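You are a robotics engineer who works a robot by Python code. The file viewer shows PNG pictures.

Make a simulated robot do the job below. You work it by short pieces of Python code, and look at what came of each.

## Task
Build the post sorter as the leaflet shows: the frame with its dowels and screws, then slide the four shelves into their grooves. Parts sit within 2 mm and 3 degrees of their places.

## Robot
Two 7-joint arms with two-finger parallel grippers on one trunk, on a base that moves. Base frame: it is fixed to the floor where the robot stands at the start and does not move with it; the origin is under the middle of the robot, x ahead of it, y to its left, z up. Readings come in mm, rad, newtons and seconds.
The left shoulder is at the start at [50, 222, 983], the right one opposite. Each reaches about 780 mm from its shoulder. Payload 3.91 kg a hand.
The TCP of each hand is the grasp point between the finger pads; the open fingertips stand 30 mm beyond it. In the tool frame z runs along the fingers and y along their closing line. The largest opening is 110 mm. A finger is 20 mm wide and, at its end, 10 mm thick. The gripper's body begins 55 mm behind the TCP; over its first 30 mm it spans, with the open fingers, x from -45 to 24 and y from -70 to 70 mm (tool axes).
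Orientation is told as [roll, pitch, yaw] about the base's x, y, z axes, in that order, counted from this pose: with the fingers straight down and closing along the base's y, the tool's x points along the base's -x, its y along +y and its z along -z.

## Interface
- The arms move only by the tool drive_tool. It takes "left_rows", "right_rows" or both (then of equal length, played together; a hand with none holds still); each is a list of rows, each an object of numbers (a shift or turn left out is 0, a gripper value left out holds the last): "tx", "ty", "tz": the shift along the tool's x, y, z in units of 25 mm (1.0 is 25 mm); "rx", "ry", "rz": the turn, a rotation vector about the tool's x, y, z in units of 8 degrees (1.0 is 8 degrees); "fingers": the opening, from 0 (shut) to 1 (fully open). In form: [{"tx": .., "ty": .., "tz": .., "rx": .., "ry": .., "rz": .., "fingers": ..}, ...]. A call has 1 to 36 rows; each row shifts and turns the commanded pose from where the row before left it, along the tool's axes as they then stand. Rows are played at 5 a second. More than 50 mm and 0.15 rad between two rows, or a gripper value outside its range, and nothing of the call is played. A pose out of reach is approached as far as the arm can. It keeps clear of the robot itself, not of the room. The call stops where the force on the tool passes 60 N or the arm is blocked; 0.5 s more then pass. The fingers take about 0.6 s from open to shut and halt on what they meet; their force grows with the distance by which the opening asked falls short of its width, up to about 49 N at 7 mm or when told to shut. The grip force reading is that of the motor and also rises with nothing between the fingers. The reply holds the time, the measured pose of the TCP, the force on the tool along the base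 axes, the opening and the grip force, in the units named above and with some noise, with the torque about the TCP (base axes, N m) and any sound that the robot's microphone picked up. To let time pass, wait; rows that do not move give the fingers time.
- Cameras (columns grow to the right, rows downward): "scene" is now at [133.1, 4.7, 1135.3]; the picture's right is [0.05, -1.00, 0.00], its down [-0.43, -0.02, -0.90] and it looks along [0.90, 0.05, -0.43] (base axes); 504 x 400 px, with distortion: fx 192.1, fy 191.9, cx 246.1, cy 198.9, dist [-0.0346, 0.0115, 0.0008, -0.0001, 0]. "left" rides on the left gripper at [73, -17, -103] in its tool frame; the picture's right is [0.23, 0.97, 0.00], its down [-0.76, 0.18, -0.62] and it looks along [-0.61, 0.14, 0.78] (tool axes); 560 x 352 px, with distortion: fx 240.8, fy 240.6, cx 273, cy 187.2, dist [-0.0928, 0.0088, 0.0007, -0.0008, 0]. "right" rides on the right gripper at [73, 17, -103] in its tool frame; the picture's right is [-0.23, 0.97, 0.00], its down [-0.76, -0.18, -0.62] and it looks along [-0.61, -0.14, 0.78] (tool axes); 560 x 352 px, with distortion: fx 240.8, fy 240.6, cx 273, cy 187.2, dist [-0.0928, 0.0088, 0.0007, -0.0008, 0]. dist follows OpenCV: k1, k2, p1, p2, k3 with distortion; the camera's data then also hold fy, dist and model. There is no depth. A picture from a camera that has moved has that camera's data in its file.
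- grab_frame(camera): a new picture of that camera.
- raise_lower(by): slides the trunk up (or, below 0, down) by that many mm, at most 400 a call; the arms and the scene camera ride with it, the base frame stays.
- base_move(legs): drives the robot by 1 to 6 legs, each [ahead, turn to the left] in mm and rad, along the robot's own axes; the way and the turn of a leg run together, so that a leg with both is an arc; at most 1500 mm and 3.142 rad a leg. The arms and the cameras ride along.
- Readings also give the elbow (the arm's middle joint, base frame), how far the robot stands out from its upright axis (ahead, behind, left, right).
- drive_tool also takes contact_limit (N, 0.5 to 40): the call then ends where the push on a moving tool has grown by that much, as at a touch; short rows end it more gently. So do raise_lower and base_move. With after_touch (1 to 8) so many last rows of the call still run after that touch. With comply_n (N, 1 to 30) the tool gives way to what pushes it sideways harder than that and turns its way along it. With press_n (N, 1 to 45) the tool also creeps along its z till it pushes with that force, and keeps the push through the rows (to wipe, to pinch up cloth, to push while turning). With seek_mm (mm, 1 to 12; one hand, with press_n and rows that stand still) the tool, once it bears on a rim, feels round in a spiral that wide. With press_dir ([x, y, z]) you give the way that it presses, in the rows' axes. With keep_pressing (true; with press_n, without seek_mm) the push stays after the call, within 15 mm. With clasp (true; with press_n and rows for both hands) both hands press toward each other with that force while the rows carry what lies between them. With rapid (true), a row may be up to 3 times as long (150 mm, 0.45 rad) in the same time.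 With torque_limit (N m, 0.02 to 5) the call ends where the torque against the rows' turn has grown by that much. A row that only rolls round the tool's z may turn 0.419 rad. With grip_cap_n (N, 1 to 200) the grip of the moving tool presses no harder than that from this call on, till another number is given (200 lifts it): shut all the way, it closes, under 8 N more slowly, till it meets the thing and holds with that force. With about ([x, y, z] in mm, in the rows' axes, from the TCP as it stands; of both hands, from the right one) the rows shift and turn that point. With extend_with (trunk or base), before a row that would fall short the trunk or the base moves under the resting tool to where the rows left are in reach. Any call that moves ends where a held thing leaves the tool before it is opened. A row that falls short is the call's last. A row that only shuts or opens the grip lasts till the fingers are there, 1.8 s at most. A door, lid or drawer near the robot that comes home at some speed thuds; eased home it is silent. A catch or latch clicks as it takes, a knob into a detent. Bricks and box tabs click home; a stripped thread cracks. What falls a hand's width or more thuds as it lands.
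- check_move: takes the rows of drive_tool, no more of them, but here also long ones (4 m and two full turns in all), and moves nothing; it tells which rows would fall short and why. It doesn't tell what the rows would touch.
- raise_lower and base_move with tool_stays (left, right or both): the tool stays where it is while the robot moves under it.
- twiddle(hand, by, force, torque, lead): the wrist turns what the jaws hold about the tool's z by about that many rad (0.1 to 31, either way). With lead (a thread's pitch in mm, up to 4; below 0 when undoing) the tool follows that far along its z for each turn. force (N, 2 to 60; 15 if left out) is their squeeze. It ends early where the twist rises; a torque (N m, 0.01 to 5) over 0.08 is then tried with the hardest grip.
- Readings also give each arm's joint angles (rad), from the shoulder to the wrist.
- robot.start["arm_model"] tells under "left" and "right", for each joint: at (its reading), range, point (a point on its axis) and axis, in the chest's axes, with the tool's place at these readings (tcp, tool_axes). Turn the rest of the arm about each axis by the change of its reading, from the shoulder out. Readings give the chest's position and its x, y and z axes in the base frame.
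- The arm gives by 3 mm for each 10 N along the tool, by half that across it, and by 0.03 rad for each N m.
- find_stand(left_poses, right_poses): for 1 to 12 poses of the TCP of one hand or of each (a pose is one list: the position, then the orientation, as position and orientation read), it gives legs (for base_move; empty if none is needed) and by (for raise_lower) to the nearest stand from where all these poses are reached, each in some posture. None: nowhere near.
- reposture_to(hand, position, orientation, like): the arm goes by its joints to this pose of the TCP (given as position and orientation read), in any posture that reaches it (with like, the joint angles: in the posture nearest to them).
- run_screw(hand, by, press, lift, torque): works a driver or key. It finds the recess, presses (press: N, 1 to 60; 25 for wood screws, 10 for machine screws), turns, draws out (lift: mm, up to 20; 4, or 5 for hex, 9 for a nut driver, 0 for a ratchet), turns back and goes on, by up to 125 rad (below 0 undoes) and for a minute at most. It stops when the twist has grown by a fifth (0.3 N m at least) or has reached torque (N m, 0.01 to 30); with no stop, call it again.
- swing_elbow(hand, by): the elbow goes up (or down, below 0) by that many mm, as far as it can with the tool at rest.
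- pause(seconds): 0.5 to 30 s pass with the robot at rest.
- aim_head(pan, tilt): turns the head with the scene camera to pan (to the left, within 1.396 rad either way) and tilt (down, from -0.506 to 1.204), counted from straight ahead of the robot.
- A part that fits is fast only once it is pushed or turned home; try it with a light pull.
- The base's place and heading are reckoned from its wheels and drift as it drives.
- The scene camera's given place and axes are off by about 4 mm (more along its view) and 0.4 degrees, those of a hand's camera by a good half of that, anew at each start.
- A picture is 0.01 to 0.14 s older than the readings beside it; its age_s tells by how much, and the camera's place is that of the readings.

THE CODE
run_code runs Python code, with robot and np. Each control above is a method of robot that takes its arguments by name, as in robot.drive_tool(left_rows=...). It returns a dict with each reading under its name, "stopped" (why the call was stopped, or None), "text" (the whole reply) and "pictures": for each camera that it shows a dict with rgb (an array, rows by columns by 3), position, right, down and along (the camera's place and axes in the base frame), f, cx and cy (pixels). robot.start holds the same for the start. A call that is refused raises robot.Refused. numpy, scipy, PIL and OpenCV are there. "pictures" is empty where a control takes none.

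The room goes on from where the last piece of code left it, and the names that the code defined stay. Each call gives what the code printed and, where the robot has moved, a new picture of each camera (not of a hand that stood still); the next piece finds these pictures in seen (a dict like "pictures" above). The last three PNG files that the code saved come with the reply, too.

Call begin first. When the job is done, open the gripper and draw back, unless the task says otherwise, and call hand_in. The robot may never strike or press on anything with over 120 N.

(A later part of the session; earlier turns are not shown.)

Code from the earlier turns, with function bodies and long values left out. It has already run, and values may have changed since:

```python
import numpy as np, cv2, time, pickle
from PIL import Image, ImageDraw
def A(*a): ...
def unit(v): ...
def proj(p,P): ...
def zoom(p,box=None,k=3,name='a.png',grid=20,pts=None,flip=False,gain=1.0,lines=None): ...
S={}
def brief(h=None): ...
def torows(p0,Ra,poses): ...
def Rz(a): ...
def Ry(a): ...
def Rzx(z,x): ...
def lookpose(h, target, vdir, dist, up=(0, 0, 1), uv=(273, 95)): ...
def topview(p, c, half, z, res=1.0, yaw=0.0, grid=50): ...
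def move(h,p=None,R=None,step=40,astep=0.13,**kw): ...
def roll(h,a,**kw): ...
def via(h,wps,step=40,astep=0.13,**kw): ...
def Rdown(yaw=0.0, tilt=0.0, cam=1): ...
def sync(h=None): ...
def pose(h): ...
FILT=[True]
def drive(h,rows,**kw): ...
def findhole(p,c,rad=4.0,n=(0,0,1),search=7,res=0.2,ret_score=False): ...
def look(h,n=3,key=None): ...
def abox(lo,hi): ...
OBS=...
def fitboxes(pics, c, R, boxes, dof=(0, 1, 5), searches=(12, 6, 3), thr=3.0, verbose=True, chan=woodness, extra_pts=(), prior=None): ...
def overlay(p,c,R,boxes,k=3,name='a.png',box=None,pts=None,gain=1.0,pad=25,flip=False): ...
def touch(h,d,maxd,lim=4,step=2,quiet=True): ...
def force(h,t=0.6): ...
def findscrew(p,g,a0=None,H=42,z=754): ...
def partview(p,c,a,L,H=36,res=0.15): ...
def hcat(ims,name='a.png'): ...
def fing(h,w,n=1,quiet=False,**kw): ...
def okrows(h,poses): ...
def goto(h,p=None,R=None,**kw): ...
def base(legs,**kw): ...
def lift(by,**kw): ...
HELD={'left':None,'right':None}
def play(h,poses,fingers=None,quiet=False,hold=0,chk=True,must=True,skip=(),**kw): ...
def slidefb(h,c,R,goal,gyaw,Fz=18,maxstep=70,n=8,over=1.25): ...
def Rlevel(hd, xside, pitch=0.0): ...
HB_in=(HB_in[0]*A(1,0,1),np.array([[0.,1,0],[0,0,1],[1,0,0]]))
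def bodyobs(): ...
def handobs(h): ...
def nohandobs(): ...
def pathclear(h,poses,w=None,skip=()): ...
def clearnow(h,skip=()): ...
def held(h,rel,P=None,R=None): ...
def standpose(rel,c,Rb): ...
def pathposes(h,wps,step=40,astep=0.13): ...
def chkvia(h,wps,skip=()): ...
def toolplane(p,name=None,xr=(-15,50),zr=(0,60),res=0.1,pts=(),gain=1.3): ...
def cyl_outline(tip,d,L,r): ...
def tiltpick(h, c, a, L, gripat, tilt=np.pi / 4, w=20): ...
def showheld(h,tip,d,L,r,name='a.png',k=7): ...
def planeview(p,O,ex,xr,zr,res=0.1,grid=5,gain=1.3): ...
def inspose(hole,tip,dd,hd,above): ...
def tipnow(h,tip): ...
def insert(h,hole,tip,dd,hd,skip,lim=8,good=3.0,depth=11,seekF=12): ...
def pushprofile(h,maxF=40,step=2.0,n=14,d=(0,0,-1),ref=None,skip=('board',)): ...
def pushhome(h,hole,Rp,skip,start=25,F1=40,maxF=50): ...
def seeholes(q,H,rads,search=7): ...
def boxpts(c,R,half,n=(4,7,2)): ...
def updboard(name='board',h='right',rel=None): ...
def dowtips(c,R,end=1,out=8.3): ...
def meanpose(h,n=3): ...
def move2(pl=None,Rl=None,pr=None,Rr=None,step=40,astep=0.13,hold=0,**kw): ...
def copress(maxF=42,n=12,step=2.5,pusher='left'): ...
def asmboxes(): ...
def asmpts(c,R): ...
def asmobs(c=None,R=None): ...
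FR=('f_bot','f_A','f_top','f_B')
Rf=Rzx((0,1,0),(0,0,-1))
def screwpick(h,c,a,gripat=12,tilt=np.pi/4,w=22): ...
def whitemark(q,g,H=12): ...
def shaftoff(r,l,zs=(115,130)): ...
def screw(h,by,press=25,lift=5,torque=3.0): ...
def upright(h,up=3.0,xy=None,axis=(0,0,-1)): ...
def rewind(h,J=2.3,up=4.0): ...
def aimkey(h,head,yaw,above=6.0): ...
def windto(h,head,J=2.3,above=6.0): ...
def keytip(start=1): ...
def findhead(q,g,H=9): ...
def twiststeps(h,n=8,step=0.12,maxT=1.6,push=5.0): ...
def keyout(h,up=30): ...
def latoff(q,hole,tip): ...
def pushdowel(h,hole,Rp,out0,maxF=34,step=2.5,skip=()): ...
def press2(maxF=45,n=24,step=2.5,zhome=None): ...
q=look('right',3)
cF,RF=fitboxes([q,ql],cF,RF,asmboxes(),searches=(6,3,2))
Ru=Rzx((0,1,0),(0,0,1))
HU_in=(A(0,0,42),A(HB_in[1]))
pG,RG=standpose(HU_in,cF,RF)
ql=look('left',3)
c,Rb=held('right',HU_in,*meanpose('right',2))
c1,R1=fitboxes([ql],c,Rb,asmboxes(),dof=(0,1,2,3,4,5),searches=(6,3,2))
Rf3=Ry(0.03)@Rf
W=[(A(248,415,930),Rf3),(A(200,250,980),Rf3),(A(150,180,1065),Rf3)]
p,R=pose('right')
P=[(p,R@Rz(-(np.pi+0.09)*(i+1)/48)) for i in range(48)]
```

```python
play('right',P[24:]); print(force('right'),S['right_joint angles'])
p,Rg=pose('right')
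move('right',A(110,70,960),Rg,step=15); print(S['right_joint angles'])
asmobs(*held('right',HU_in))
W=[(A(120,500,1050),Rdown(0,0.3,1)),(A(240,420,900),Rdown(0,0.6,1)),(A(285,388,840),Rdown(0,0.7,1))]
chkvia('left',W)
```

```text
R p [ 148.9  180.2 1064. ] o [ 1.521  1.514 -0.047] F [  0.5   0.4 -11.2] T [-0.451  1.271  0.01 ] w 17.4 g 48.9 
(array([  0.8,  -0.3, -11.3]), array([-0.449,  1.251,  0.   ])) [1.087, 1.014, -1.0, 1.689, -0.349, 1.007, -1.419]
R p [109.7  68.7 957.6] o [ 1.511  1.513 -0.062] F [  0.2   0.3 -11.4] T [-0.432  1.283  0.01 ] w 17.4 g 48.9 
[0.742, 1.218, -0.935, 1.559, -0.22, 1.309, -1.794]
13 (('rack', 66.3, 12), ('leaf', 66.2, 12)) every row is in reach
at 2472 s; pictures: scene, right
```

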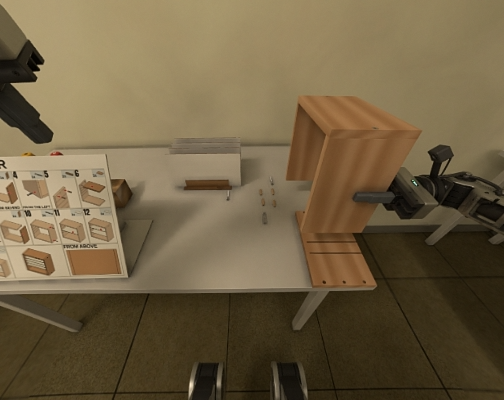

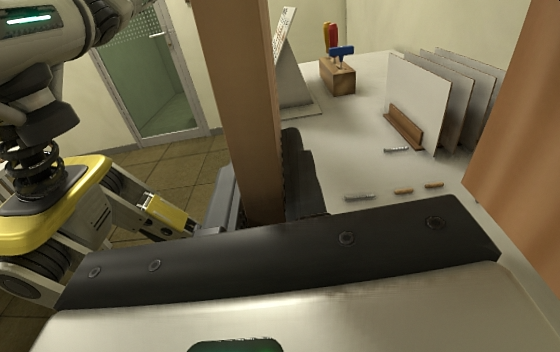

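```python
via('left',W,fingers=30,quiet=True); q=look('left',3); print(S['right_grip_width'],S['left_joint angles'])
c2,a2=findscrew(q,(328,384),0.0)
hcat([partview(q,c2,a2,50)])
```

```text
17.4 [1.513, 0.382, -1.819, 1.517, -2.334, 1.101, 1.428]
screw [312.  399.5 754. ] hd 0.02
at 2477 s; pictures: scene, left, a.png
```

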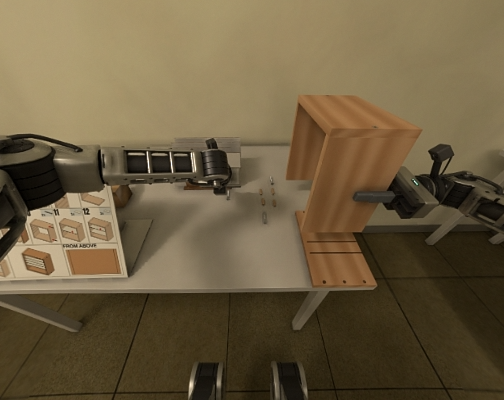

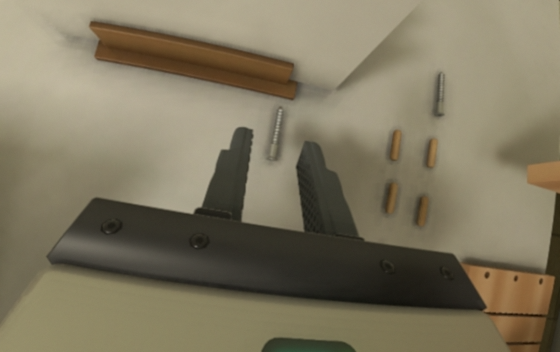

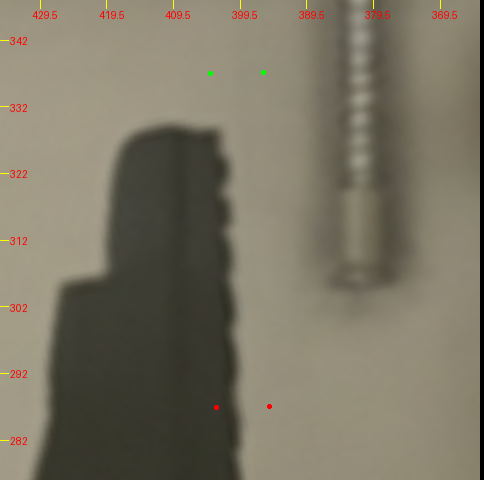

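```python
tip,dd=screwpick('left',A(330.3,381.5,754),0.012)
q=showheld('left',tip,dd,50,3.5,k=6)
via('left',[(A(240,420,900),Rdown(0,0.6,1)),(A(150,520,1060),Rdown(0,0.4,1)),(A(130,620,1160),Rdown(0,0.4,1))],quiet=True); brief()
```

```text
touch [302.7 382.8 778.6] F [ 0.  -1.1  1.7] T [-0.006 -0.041 -0.03 ]
L p [301.9 382.8 779.1] o [-0.008  0.789 -3.13 ] F [-0.9 -0.8  1.9] T [ 0.041 -0.006  0.03 ] w 5.2 g 49.5 
tip in tool [19.9  0.  55.3] dir [0.682 0.    0.731]
!! cmd off [5.3 2.5 2.7]
L p [ 135.3  622.5 1162.7] o [0.002 0.395 3.139] F [-0.2  0.1 -0.6] T [ 0.01   0.001 -0.01 ] w 5.1 g 49.2 
R p [109.4  67.8 957.2] o [ 1.518  1.514 -0.051] F [ -0.   -0.6 -11.7] T [-0.413  1.295  0.   ] w 17.2 g 48.5
at 2488 s; pictures: scene, left, a.png
```

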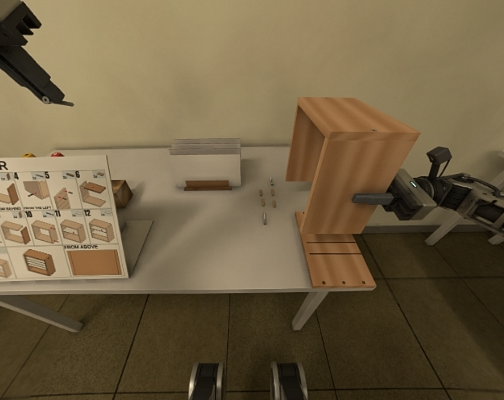

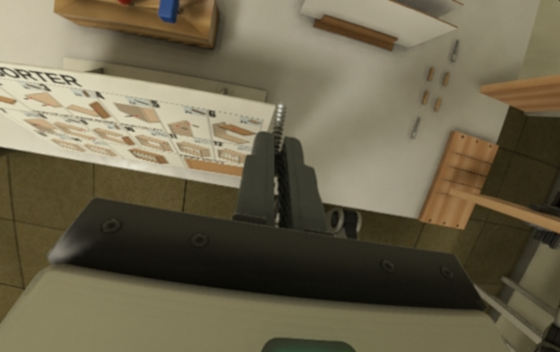

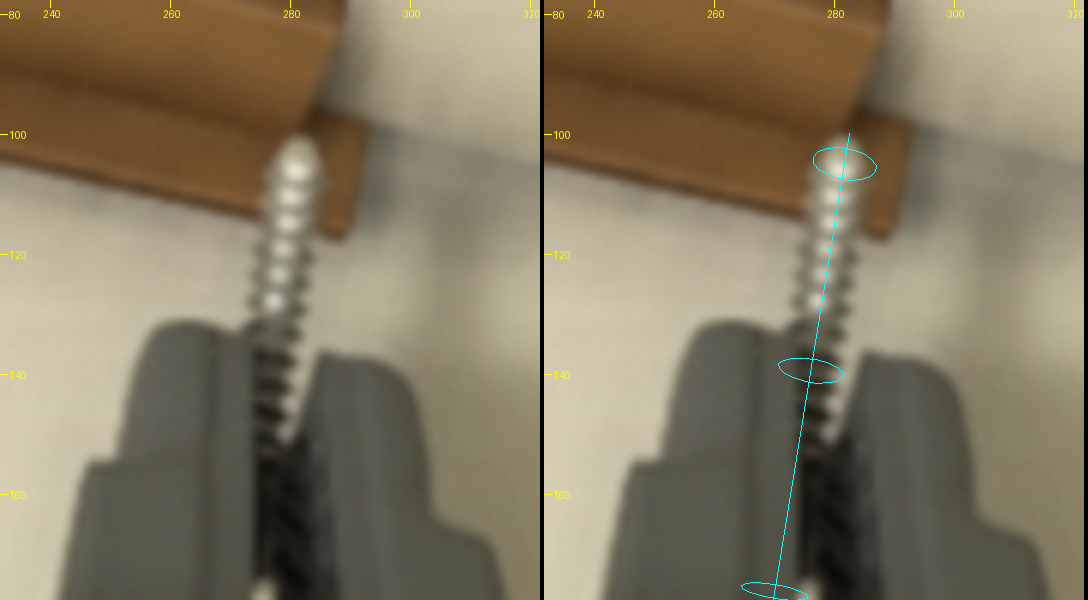

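```python
tip=tip+dd*1.5
asmobs(); p,Rg=pose('right')
W=[(A(60,250,950),Rg),(A(28,358,925),Rg)]
chkvia('right',W); via('right',W,step=12); print(S['right_joint angles'])
ql=look('left',3); qs=look('scene',3); c,Rb=held('right',HU_in,*meanpose('right',2)); print(c,Rb.round(3))
c1,R1=fitboxes([ql,qs],c,Ry(0.1)@Rb,asmboxes(),dof=(0,1,2,3,4,5),searches=(12,6,3,2)); print(R1.round(3))
hcat([overlay(ql,c1,R1,asmboxes(),k=2,name=None),overlay(qs,c1,R1,asmboxes(),k=3,name=None)])
```

```text
8 (('held:B', 68.8, 2), ('B', 120.2, 7)) every row is in reach
R p [ 26.4 353.9 921.1] o [ 1.514  1.514 -0.054] F [  0.1  -0.7 -12. ] T [-0.434  1.303  0.02 ] w 17.2 g 49.2 
[0.799, 0.777, -1.304, 2.065, -0.585, 0.361, -1.658]
[ 26.333 395.7   920.91 ] [[-0.002 -0.057  0.998]
 [ 1.     0.003  0.002]
 [-0.003  0.998  0.057]]
fit [ 27.6 389.5 918.7] rot [1.631 0.01  1.569] n 147 med 0.24 sd [0.14 0.25 0.18 0.14 0.1  0.13]
[[ 0.001  0.061  0.998]
 [ 1.     0.01  -0.002]
 [-0.01   0.998 -0.061]]
at 2496 s; pictures: scene, right, a.png
```

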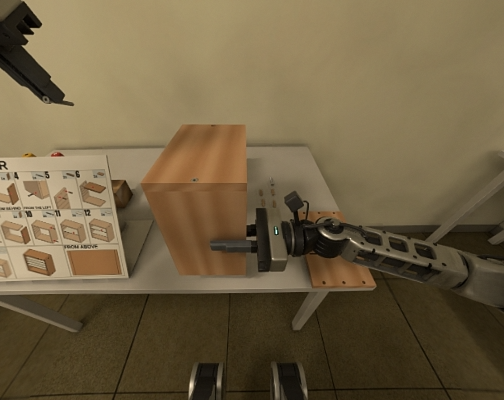

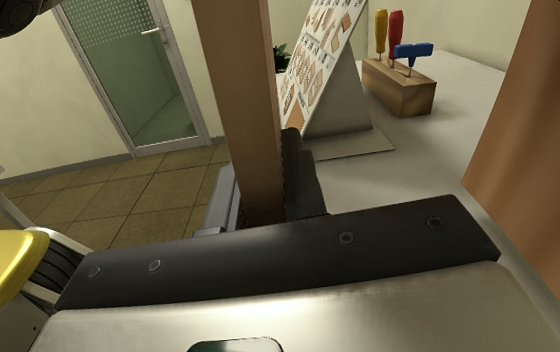

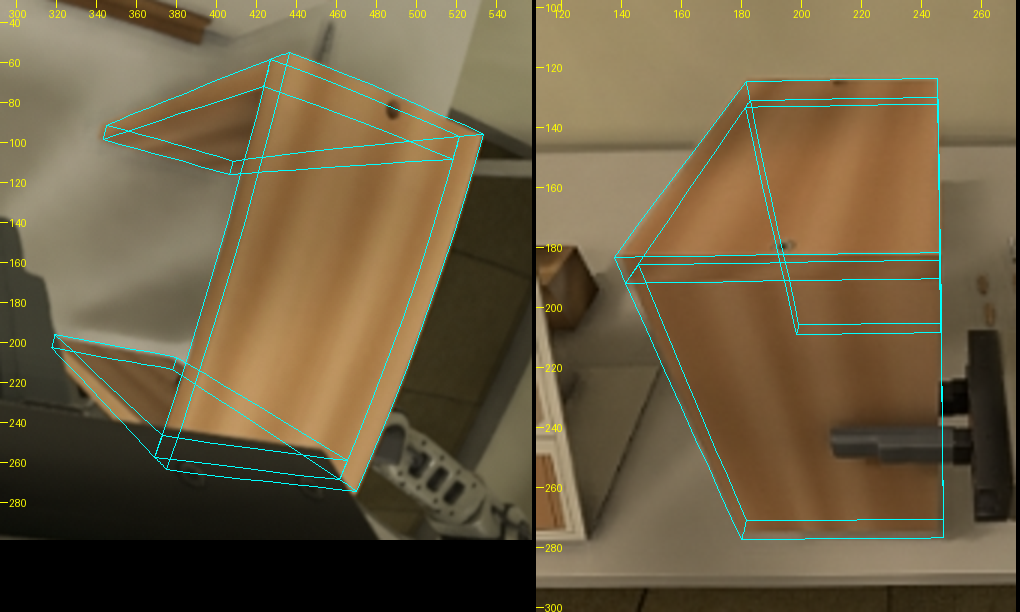

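```python
FILT[0]=False
p,R=pose('right'); move('right',p+A(6,0,-30),step=5,quiet=True,skip=('table',))
for i in range(16):
    p,R=pose('right'); drive('right',torows(p,R,[(p+A(0,0,-2),R)])+[{},{}]); F=S['right_ft_force']; print(S['right_position'],F,S['right_torque'],S['right_grip_width'])
    if F[2]>-2.5 or S['stopped']: break
FILT[0]=True
```

```text
[ 34.9 356.7 891.3] [  0.   -0.3 -11.3] [-0.433  1.293 -0.01 ] 17.2
[ 32.2 356.7 886.9] [ -0.3  -0.8 -11.7] [-0.432  1.283 -0.02 ] 17.2
[ 32.7 354.8 884.9] [  1.    0.4 -11. ] [-0.42   1.264  0.   ] 17.2
[ 32.3 355.8 883.8] [ -0.3   0.2 -10.9] [-0.517  1.133 -0.03 ] 17.2
[ 31.6 356.2 881.2] [ 0.7  0.4 -9.1] [-0.507  0.833  0.06 ] 16.8
[ 31.9 356.9 880.7] [-0.6  0.  -9. ] [-0.463  0.797  0.02 ] 16.9
[ 32.9 356.8 879. ] [-0.6  0.3 -8.1] [-0.485  0.815  0.05 ] 16.9
[ 32.6 355.9 876.1] [ 0.6 -0.2 -9. ] [-0.5    0.864  0.05 ] 16.6
[ 32.9 354.7 874.9] [-0.2  0.5 -9.4] [-0.463  0.797  0.07 ] 16.3
[ 31.  355.9 874.2] [ 0.5  0.1 -9.6] [-0.452  0.788  0.04 ] 16.2
[ 32.8 355.3 872.1] [-0.3 -0.7 -8.7] [-0.374  0.806  0.02 ] 16.1
[ 32.8 355.3 871.8] [ 3.4  0.4 -0.8] [-0.798  0.924  0.14 ] 15.8
at 2506 s; pictures: scene, right
```

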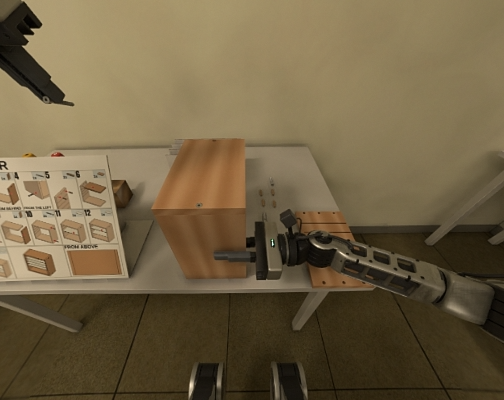

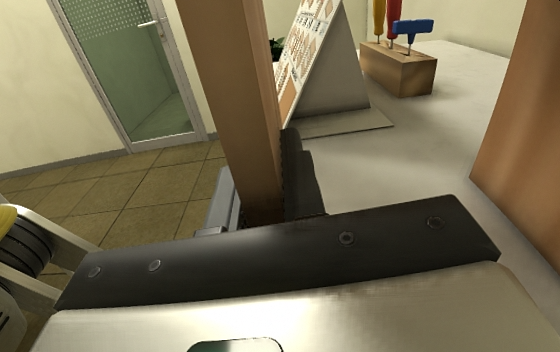

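```python
FILT[0]=False
p,R=pose('right'); move('right',p,Ru,astep=0.015,quiet=True,skip=('table',),hold=1); print(force('right'),S['right_grip_width'])
fing('right',45,4); FILT[0]=True; HELD['right']=None; sync('right')
p,R=pose('right'); move('right',p+A(0,-95,0),Ru,step=12,quiet=True)
ql=look('left',3); cF=A(32,392,870); RF=np.stack([A(0,1,0),A(0,0,1),A(1,0,0)],1)
cF,RF=fitboxes([ql],cF,RF,asmboxes(),searches=(8,4,2)); asmobs(cF,RF)
overlay(ql,cF,RF,asmboxes(),k=3)
```

```text
(array([ 0.2, -0.5,  2.7]), array([ 0.018,  0.615, -0.03 ])) 15.0
R p [ 33.9 354.4 869.5] o [2.129 1.569 0.559] F [ 0.1  0.9 -0.2] T [0.009 0.011 0.01 ] w 45.0 g 0.0 
fit [ 33.7 394.3 870. ] rot [1.571 0.    1.57 ] n 57 med 0.22 sd [0.12 0.43 0.26]
at 2514 s; pictures: scene, right, a.png
```

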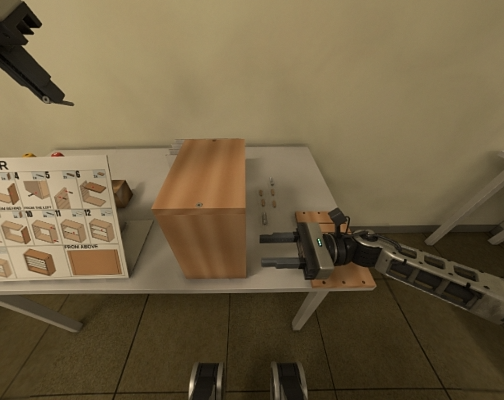

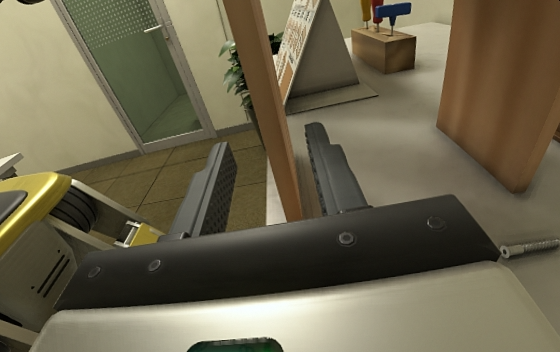

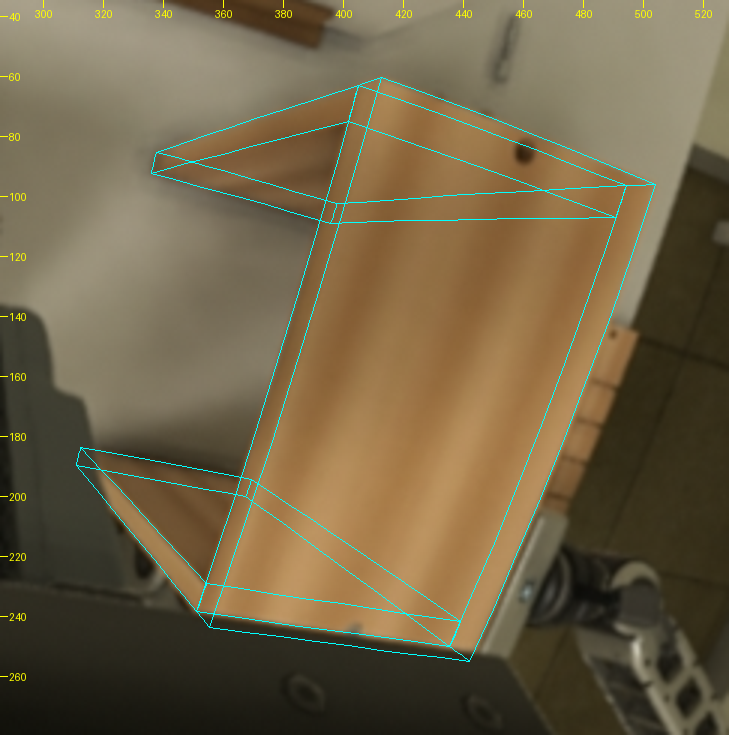

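```python
lift(135); base([[98,0]]); brief()
move('left',A(240,470,1130),Rdown(-0.9,0,1),quiet=True); q1=look('left',3)
move('left',A(245,420,1080),Rdown(-0.9,0,1),quiet=True); q2=look('left',3); print(S['left_joint angles'])
cF,RF=fitboxes([q1,q2],cF,RF,asmboxes(),searches=(8,4,2)); asmobs(cF,RF)
hole=cF+RF@A(0,135,225); print(hole,findhole(q1,hole,5.0),findhole(q2,hole,5.0))
Rg=Rzx(RF[:,0],(0,0,1)); pG=cF+RF@A(-45,25,225); print(pG)
move('right',pG+A(0,-75,0),Rg,quiet=True,fingers=45); print(S['right_joint angles'])
r=move('right',pG,Rg,step=8,skip=('f_top',),contact_limit=5,fingers=36); print(S['right_joint angles'])
```

```text
chest [-304.5  318.6 1226.4]
base [-207.39   318.773   -0.007] chest [-206.1  319.7 1227. ]
L p [ 229.4  623.3 1297.9] o [0.002 0.396 3.139] F [-0.5  0.3  0. ] T [ 0.013 -0.029 -0.02 ] w 5.1 g 49.1 
R p [ 130.4  260.3 1003.8] o [ 0.151  1.562 -1.417] F [ 0.8  0.5 -0.8] T [ 0.019  0.012 -0.02 ] w 45.0 g 0.1 
[1.709, 0.536, -1.607, 1.676, -1.45, 1.592, 0.244]
fit [ 33.  393.9 870. ] rot [1.571 0.    1.573] n 97 med 0.3 sd [0.1  0.19 0.15]
[ 257.973  394.448 1005.   ] [ 257.064  394.709 1005.   ] [ 258.246  394.595 1005.   ]
[258.083 349.449 895.   ]
[0.682, 0.48, -1.11, 1.025, -0.457, 1.124, -2.023]
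R p [256.6 350.1 894.8] o [-0.264  1.571 -1.833] F [-0.5 -0.1 -0.1] T [-0.04  -0.004  0.01 ] w 36.1 g 0.1 
[0.698, 0.316, -1.133, 0.981, -0.504, 1.004, -2.009]
at 2528 s; pictures: scene, right, left
```

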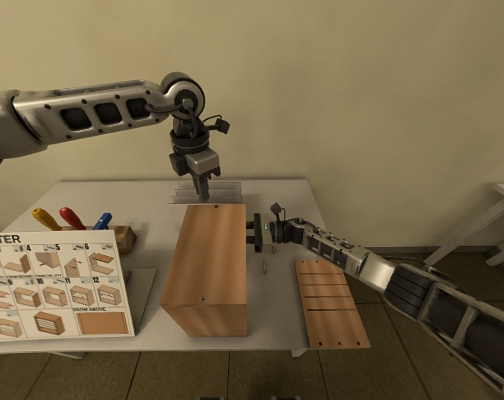

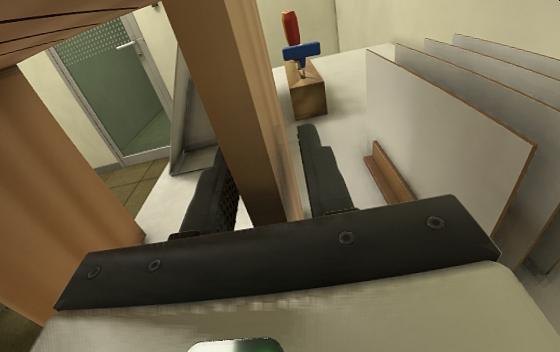

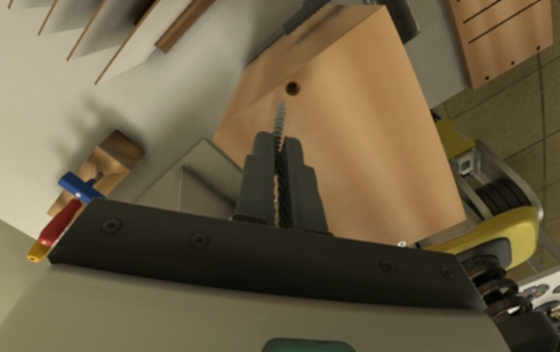

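```python
fing('right',0,3,grip_cap_n=12,quiet=True); fing('right',0,3,grip_cap_n=200); print(force('right'))
q2=look('left',3); hole=findhole(q2,hole,5.0); print(hole)
move('left',A(240,440,1125),quiet=True)
hd=-0.5
pI,RI=inspose(hole,tip,dd,hd,20)
goto('left',pI+A(0,20,40),RI); print(S['left_joint angles'])
move('left',pI,RI,step=15,quiet=True)
pI,RI=inspose(hole,tip,dd,hd,4); move('left',pI,RI,step=8,quiet=True)
q=look('left',3); t=q['P']+q['R']@tip; print(t, findhole(q,hole,5.0))
m=proj(q,hole).astype(int); zoom(q,(m[0]-50,m[1]-35,m[0]+50,m[1]+60),k=7,flip=True,pts=proj(q,np.array([hole,t])),gain=1.2)
```

```text
R p [256.5 350.1 894.9] o [2.672 1.568 1.102] F [ 0.1 -0.5 -0.5] T [0.029 0.013 0.02 ] w 15.0 g 44.1 
(array([ 0.1, -0.1,  0. ]), array([ 0.048,  0.025, -0.03 ]))
[ 257.632  395.358 1005.   ]
L p [ 239.4  426.4 1120.5] o [ 0.003 -0.751 -0.503] F [ 0.2 -0.4  0.6] T [ 0.002 -0.02   0.   ] w 5.1 g 49.3 
[1.705, 0.916, -1.593, 2.253, -2.059, 1.112, -2.157]
[ 256.803  395.902 1008.436] [ 254.914  395.222 1005.   ]
at 2541 s; pictures: scene, right, left, a.png
```

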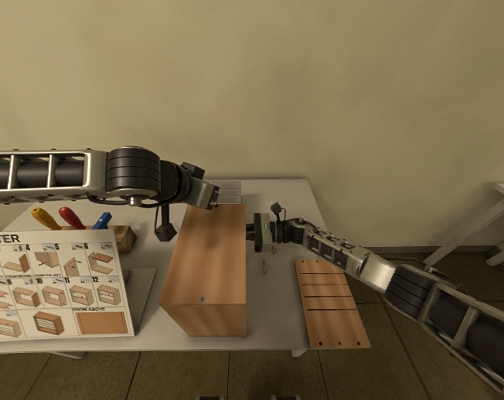

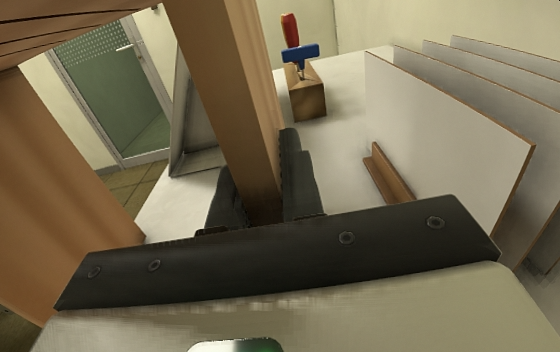

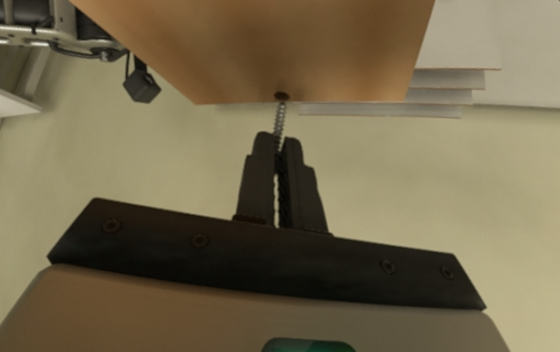

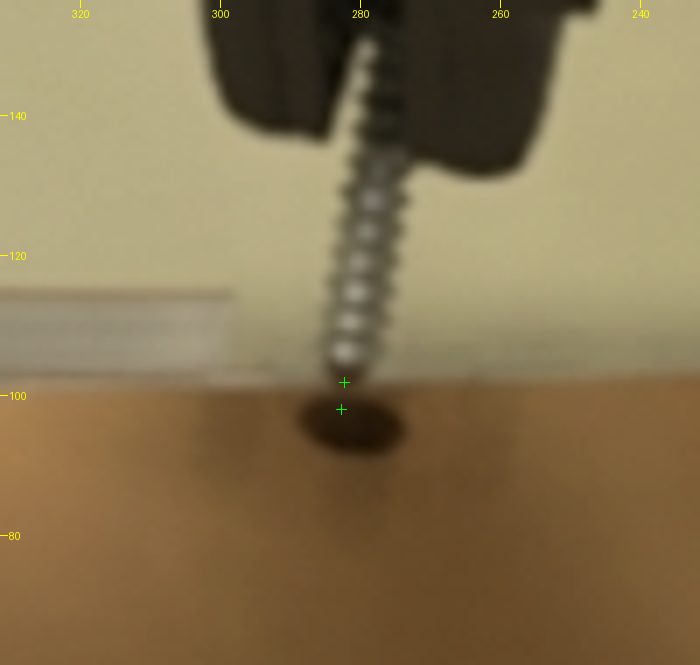

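```python
p,R=pose('left'); move('left',p+A(-0.6,-1.2,0),quiet=True,skip=FR)
touch('left',(0,0,-1),26,6,step=1.5); t=tipnow('left',tip); dep=hole[2]-t[2]; print(t,'depth',dep)
if dep>14:
    fing('left',28,2,quiet=True)
    p,R=pose('left'); move('left',p-R[:,2]*30+A(0,0,15),step=8,quiet=True,skip=FR)
    qa=look('left',3); head=hole+A(0,0,32)
    goto('left',hole+A(-10,15,120),Rdown(-0.5,0.15,-1),quiet=True)
    goto('left',hole+A(30,-16,105),Rdown(-0.5,0,-1),quiet=True); qb=look('left',3); print(S['left_joint angles'])
    h1=findhead(qb,head); ims=[]
    for q in(qa,qb):
        m=proj(q,head).astype(int); ims.append(zoom(q,(m[0]-35,m[1]-45,m[0]+35,m[1]+30),k=8,flip=True,pts=proj(q,np.array([hole,h1])),gain=1.2,name=None))
    hcat(ims)
```

```text
touch [ 238.8  404.2 1055.4] F [-0.5 -0.1  0.1] T [-0.022  0.018  0.01 ]
[259.337 393.055 999.988] depth 5.012475872276013
at 2547 s; pictures: scene, left
```

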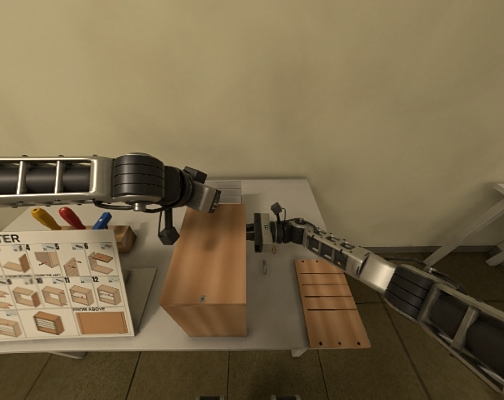

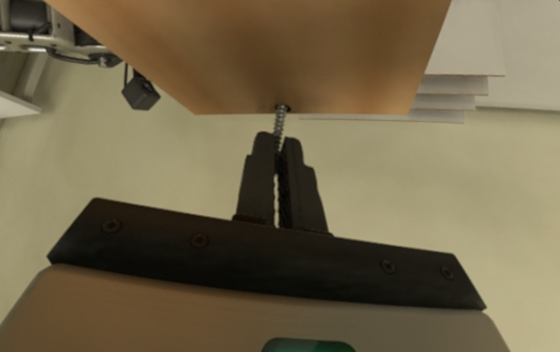

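```python
q=look('left',3); t=q['P']+q['R']@tip; print(t)
m=proj(q,hole).astype(int); zoom(q,(m[0]-35,m[1]-20,m[0]+35,m[1]+55),k=9,flip=True,pts=proj(q,np.array([hole,t])),gain=1.3)
p,R=pose('left'); move('left',p+A(0,0,2.5),quiet=True,skip=FR)
P,Rm=meanpose('left',2); t=P+Rm@tip; e=(hole-t)*A(1,1,0); print(t,e)
p,R=pose('left'); move('left',p+e*0.8,quiet=True,skip=FR)
touch('left',(0,0,-1),20,6,step=1.5); t=tipnow('left',tip); dep=hole[2]-t[2]; print(t,'depth',dep)
```

```text
[258.602 393.039 999.332]
[ 258.084  394.252 1001.584] [-0.452  1.106  0.   ]
touch [ 235.6  405.4 1041.2] F [ 1.  -1.3 -0.5] T [-0.056 -0.046 -0.02 ]
[255.792 394.318 985.648] depth 19.351509180103903
at 2554 s; pictures: scene, right, left, a.png
```

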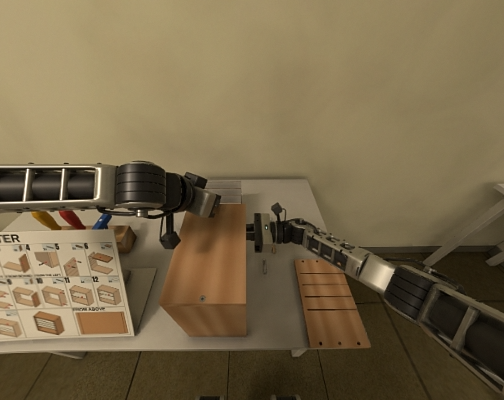

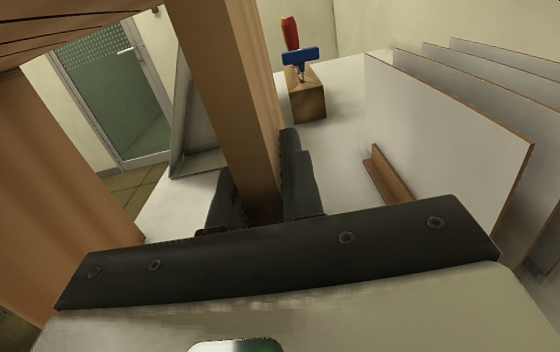

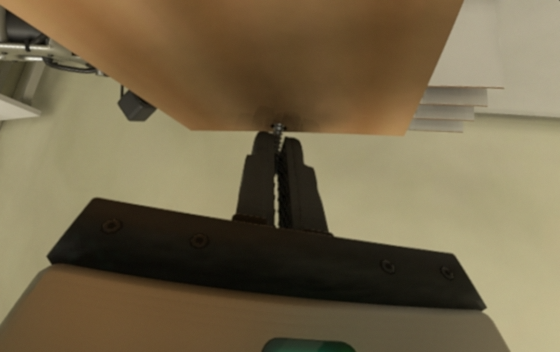

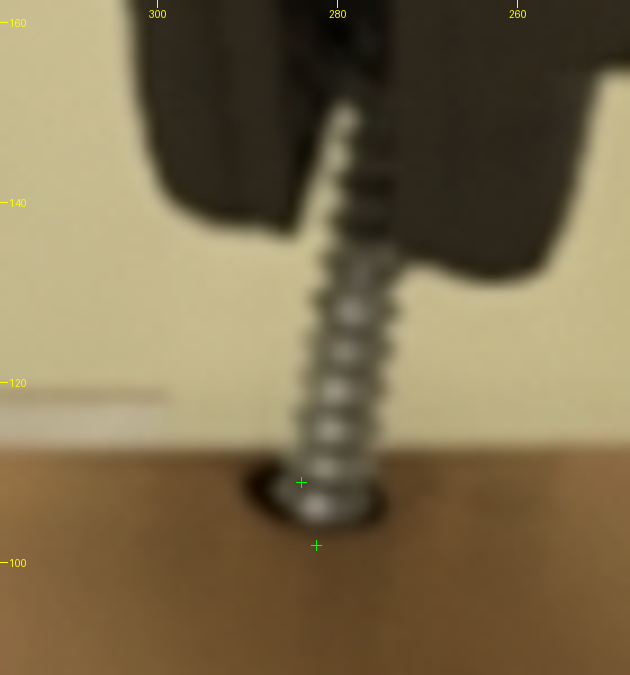

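```python
fing('left',28,2,quiet=True)
p,R=pose('left'); move('left',p-R[:,2]*30+A(0,0,15),step=8,quiet=True,skip=FR)
qa=look('left',3); head=hole+A(0,0,31.5)
goto('left',hole+A(-10,15,120),Rdown(-0.5,0.15,-1),quiet=True)
goto('left',hole+A(35,-19,105),Rdown(-0.5,0,-1),quiet=True); qb=look('left',3); print(S['left_joint angles'])
h1=findhead(qb,head); ims=[]
for q in(qa,qb):
    m=proj(q,head).astype(int); ims.append(zoom(q,(m[0]-35,m[1]-45,m[0]+35,m[1]+30),k=8,flip=True,pts=proj(q,np.array([hole,h1])),gain=1.2,name=None))
hcat(ims)
OBS['scr']=abox(hole+A(-6,-6,0),hole+A(6,6,33))
move('left',A(280,480,1140),quiet=True)
goto('left',A(280,600,1130),Rdown(0,0,1),quiet=True); print(S['left_joint angles'])
move('left',A(310,770,1060),Rdown(0,0,1),fingers=44,quiet=True)
move('left',A(318,788,960),Rdown(0,0,1),quiet=True); k2=look('left',3); mk=whitemark(k2,A(308,789.5,885.3)); print(mk)
topview(k2,mk,50,885,0.2,grid=10).save('b.png')
```

```text
[1.773, 0.318, -1.616, 1.346, -1.389, 1.63, -2.609]
head [ 256.5  391.5 1036.5] score 33.3
[2.037, 0.853, -1.932, 1.525, -1.272, 1.587, 0.627]
[314.791 791.547 885.3  ]
at 2570 s; pictures: scene, left, a.png, b.png
```

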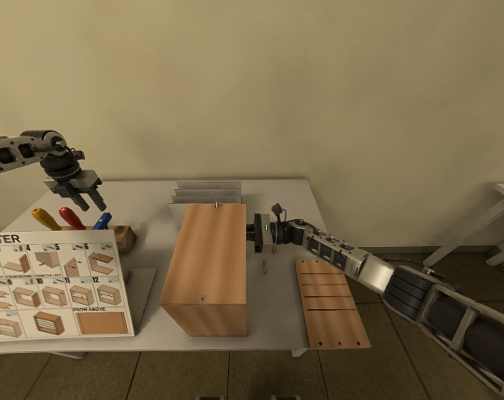

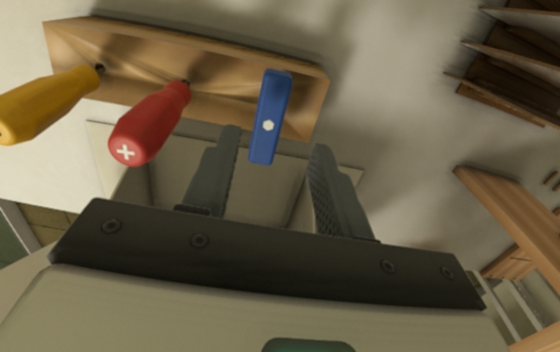

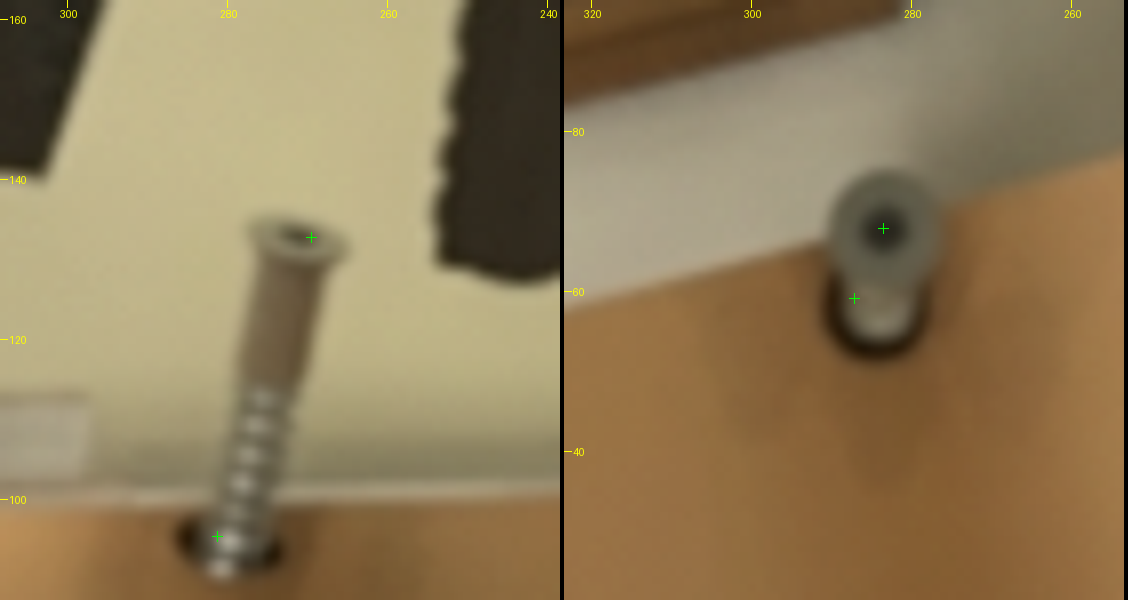

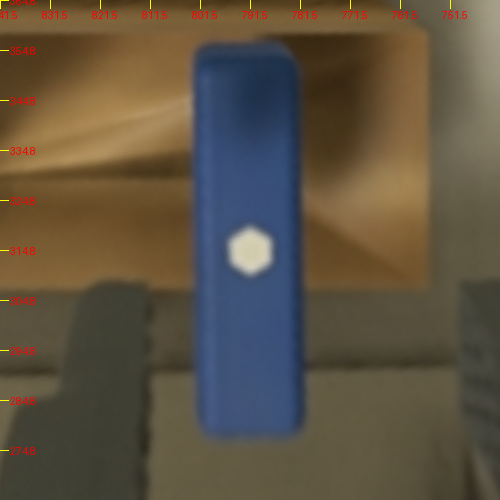

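```python
head=A(256.8,392.1,1036.5)
OBS['T']=(A(313,791,850),np.eye(3),A(42,14,36))
move('left',A(310,700,960),quiet=True)
P,R=lookpose('left',A(312,791,845),(0.15,1,-0.55),215,up=(0,0,1),uv=(273,85)); goto('left',P,R)
k3=look('left',3)
Image.fromarray(np.array(planeview(k3,A(312,791,800),A(1,0,0),(-50,50),(0,100),res=0.12))).save('a.png')
```

```text
L p [303.9 730.3 928.6] o [ 0.229 -0.777  1.102] F [-0.3  0.7  0.7] T [0.018 0.022 0.05 ] w 44.1 g 0.0
at 2578 s; pictures: scene, left, a.png
```

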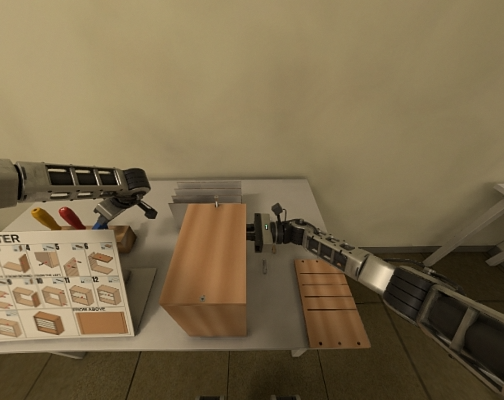

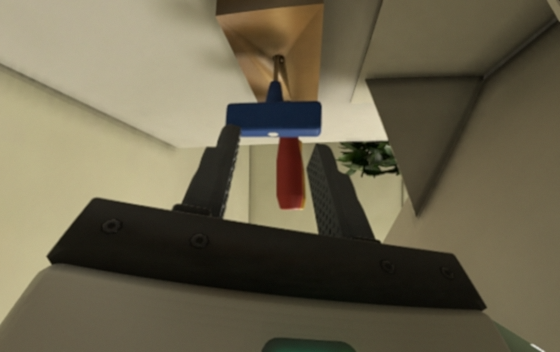

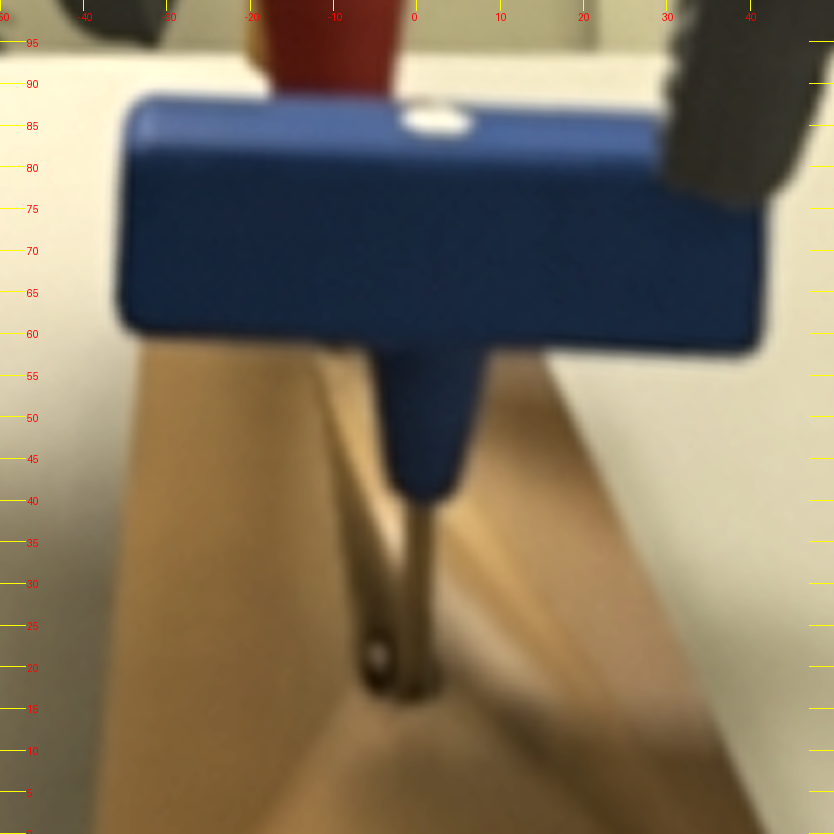

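```python
src='''
def getkey(top,lean):
    d=unit((-lean,0,-1)); Rk=Rzx(d,(1,0,0))
    goto('left',A(top[0]-5,740,990),Rk,quiet=True)
    move('left',top-d*50,Rk,fingers=40,quiet=True,skip=('T',))
    move('left',top-d*15,Rk,quiet=True,skip=('T',),step=10)
    move('left',top-d*1,Rk,quiet=True,skip=('T',),step=6)
    for i in range(3):
        q=look('left',2); mk=whitemark(q,top); e=q['R'].T@(mk-q['P']); print('mark in tool',e.round(1))
        if np.hypot(e[0],e[1])<0.9 or i==2: break
        p,R=pose('left'); move('left',p+R@A(e[0],e[1],0)*0.8,quiet=True,skip=('T',))
    fing('left',0,2,grip_cap_n=20,quiet=True); fing('left',0,3,grip_cap_n=200)
    p,R=pose('left'); r=move('left',p+A(0,0,85),step=5,skip=('T',),contact_limit=8)
    OBS.pop('T',None); HELD['left']=np.array([[0,0,z] for z in(40,70,100,132)]+[[38,0,20],[-38,0,20]],float)
    return r
'''
open('lib24.py','a').write(src); exec(src)
r=getkey(A(314.6,791.2,885.4),0.037)
if not r['stopped']:
    via('left',[(A(310,740,1010),Rdown(0,0,1)),(A(310,620,1010),None),(A(305,600,975),None)]); print(S['left_joint angles'])
    rr=look('right',2); zoom(rr,(260,10,350,140),k=6)
```

```text
tight: hand ('red', 14.5, 3) arm ('leaf', 68.4, 3)
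  tight: hand ('red', 11.8, 1) arm ('leaf', 57.8, 2)
mark in tool [ 0.5 -1.4  0.1]
  tight: hand ('red', 10.7, 0) arm ('leaf', 57.6, 0)
mark in tool [-0.4 -0.5 -0. ]
L p [316.1 792.5 885.8] o [-0.001 -0.038  3.14 ] F [-0.4  0.6  0.1] T [ 0.006 -0.06   0.   ] w 21.1 g 47.3 
  tight: hand ('red', 10.8, 0) arm ('leaf', 61.3, 0)
L p [314.9 791.7 971.7] o [ 0.    -0.038  3.14 ] F [ 0.8 -0.7 -1.2] T [ 0.033 -0.027  0.02 ] w 21.1 g 47.6 
L p [304.5 600.2 975.4] o [-0.004 -0.001  3.139] F [ 0.   0.5 -1.5] T [ 0.009  0.011 -0.02 ] w 21.1 g 46.8 
[1.566, 0.824, -1.749, 1.428, -1.55, 1.391, 0.606]
at 2601 s; pictures: scene, left, a.png
```

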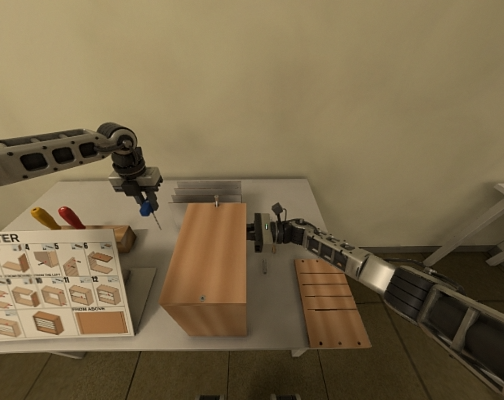

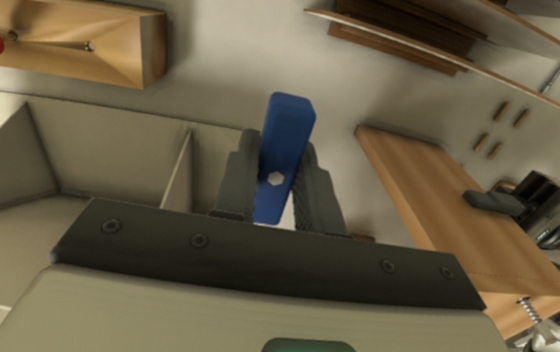

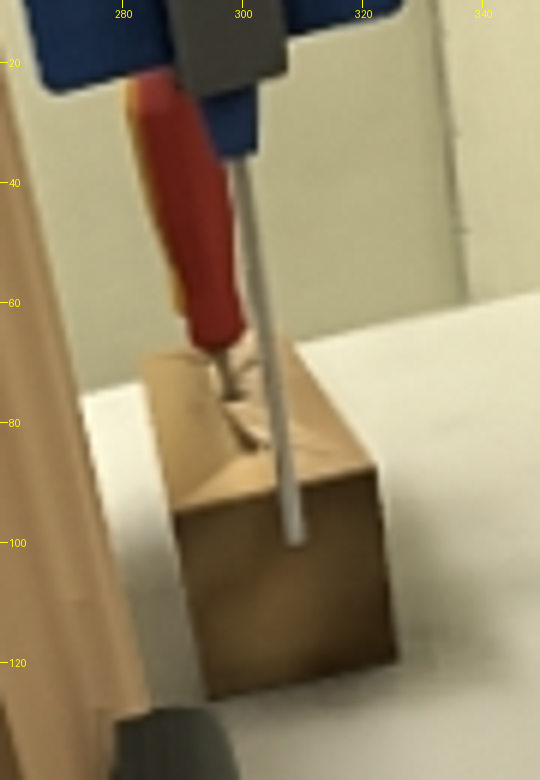

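```python
move('left',A(303,600,962),quiet=True)
x=keytip()
```

```text
[[ 1.03 -0.38  0.92]
 [-0.35  0.92  0.39]
 [ 1.07  0.39 -0.92]
 [ 2.32 -0.92 -0.39]] [-1.225 -0.53   1.019] [0.005]
at 2614 s; pictures: scene, left, a.png
```

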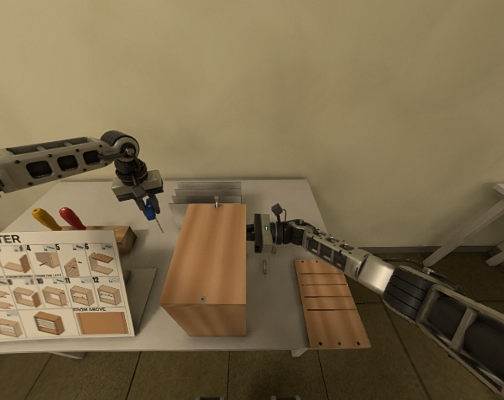

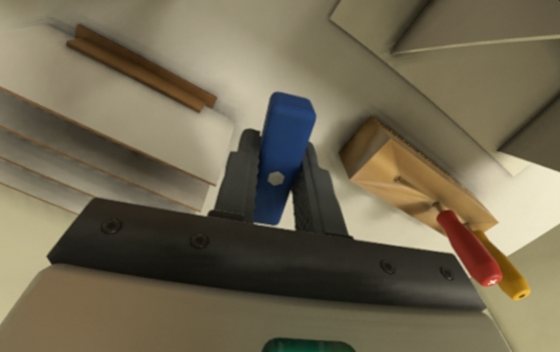

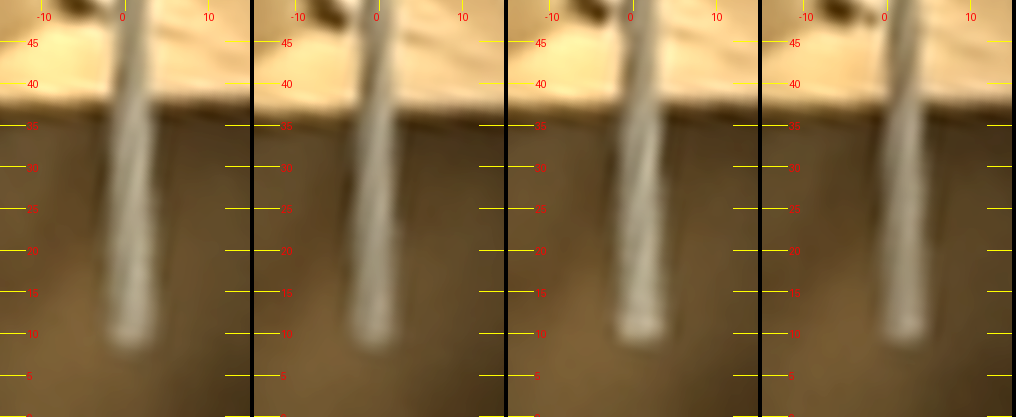

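```python
KT=A(-1.3,-0.55,131.5)
move('left',A(290,580,1200),quiet=True); roll('left',S['left_joint angles'][6]-2.0,quiet=True)
p,R=pose('left'); Rs=Rzx((0,0,-1),R[:,0]); x=Rs[:,0]
move('left',head+A(0,0,40)-x*28-Rs@KT,Rs,quiet=True); move('left',head+A(0,0,15)-x*28-Rs@KT,Rs,quiet=True,skip=('scr',)); l=look('left',3); print(S['left_joint angles'],x)
h1=findhead(l,head)
m=proj(l,head).astype(int); zoom(l,(m[0]-20,m[1]-20,m[0]+20,m[1]+20),k=12,pts=proj(l,np.array([h1])),gain=1.2,grid=10)
OBS.pop('scr',None)
head=(head+2*h1)/3; windto('left',head,J=S['left_joint angles'][6],above=6)
r=screw('left',125); TOT=r['turned']; print(TOT,'head should be',1036.5-TOT*3/6.283)
```

```text
[2.098, 0.3, -1.833, 1.431, -1.065, 1.559, 2.407] [0.224 0.975 0.   ]
head [ 256.8  392.3 1036.5] score 20.6
aim: tip [ 256.6  393.2 1043.3] head [ 256.8  392.2 1036.5] J7 2.374
stopped: None
  >> turned: 15.254
L p [ 256.4  393.9 1162.7] o [ 0.004  0.012 -0.214] F [ 0.4  0.  -0.5] T [0.007 0.031 0.04 ] w 21.1 g 46.9 
R p [257.5 350.6 893.6] o [3.108 1.547 1.53 ] F [-0.3  1.  -0.4] T [ 0.171 -0.003 -0.04 ] w 15.0 g 44.2 
tip [ 256.1  393.9 1031.2] J [1.794, 0.405, -1.457, 1.491, -1.372, 1.794, -2.227]
15.254 head should be 1029.2165366862964
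at 2693 s; pictures: scene, left, a.png
```

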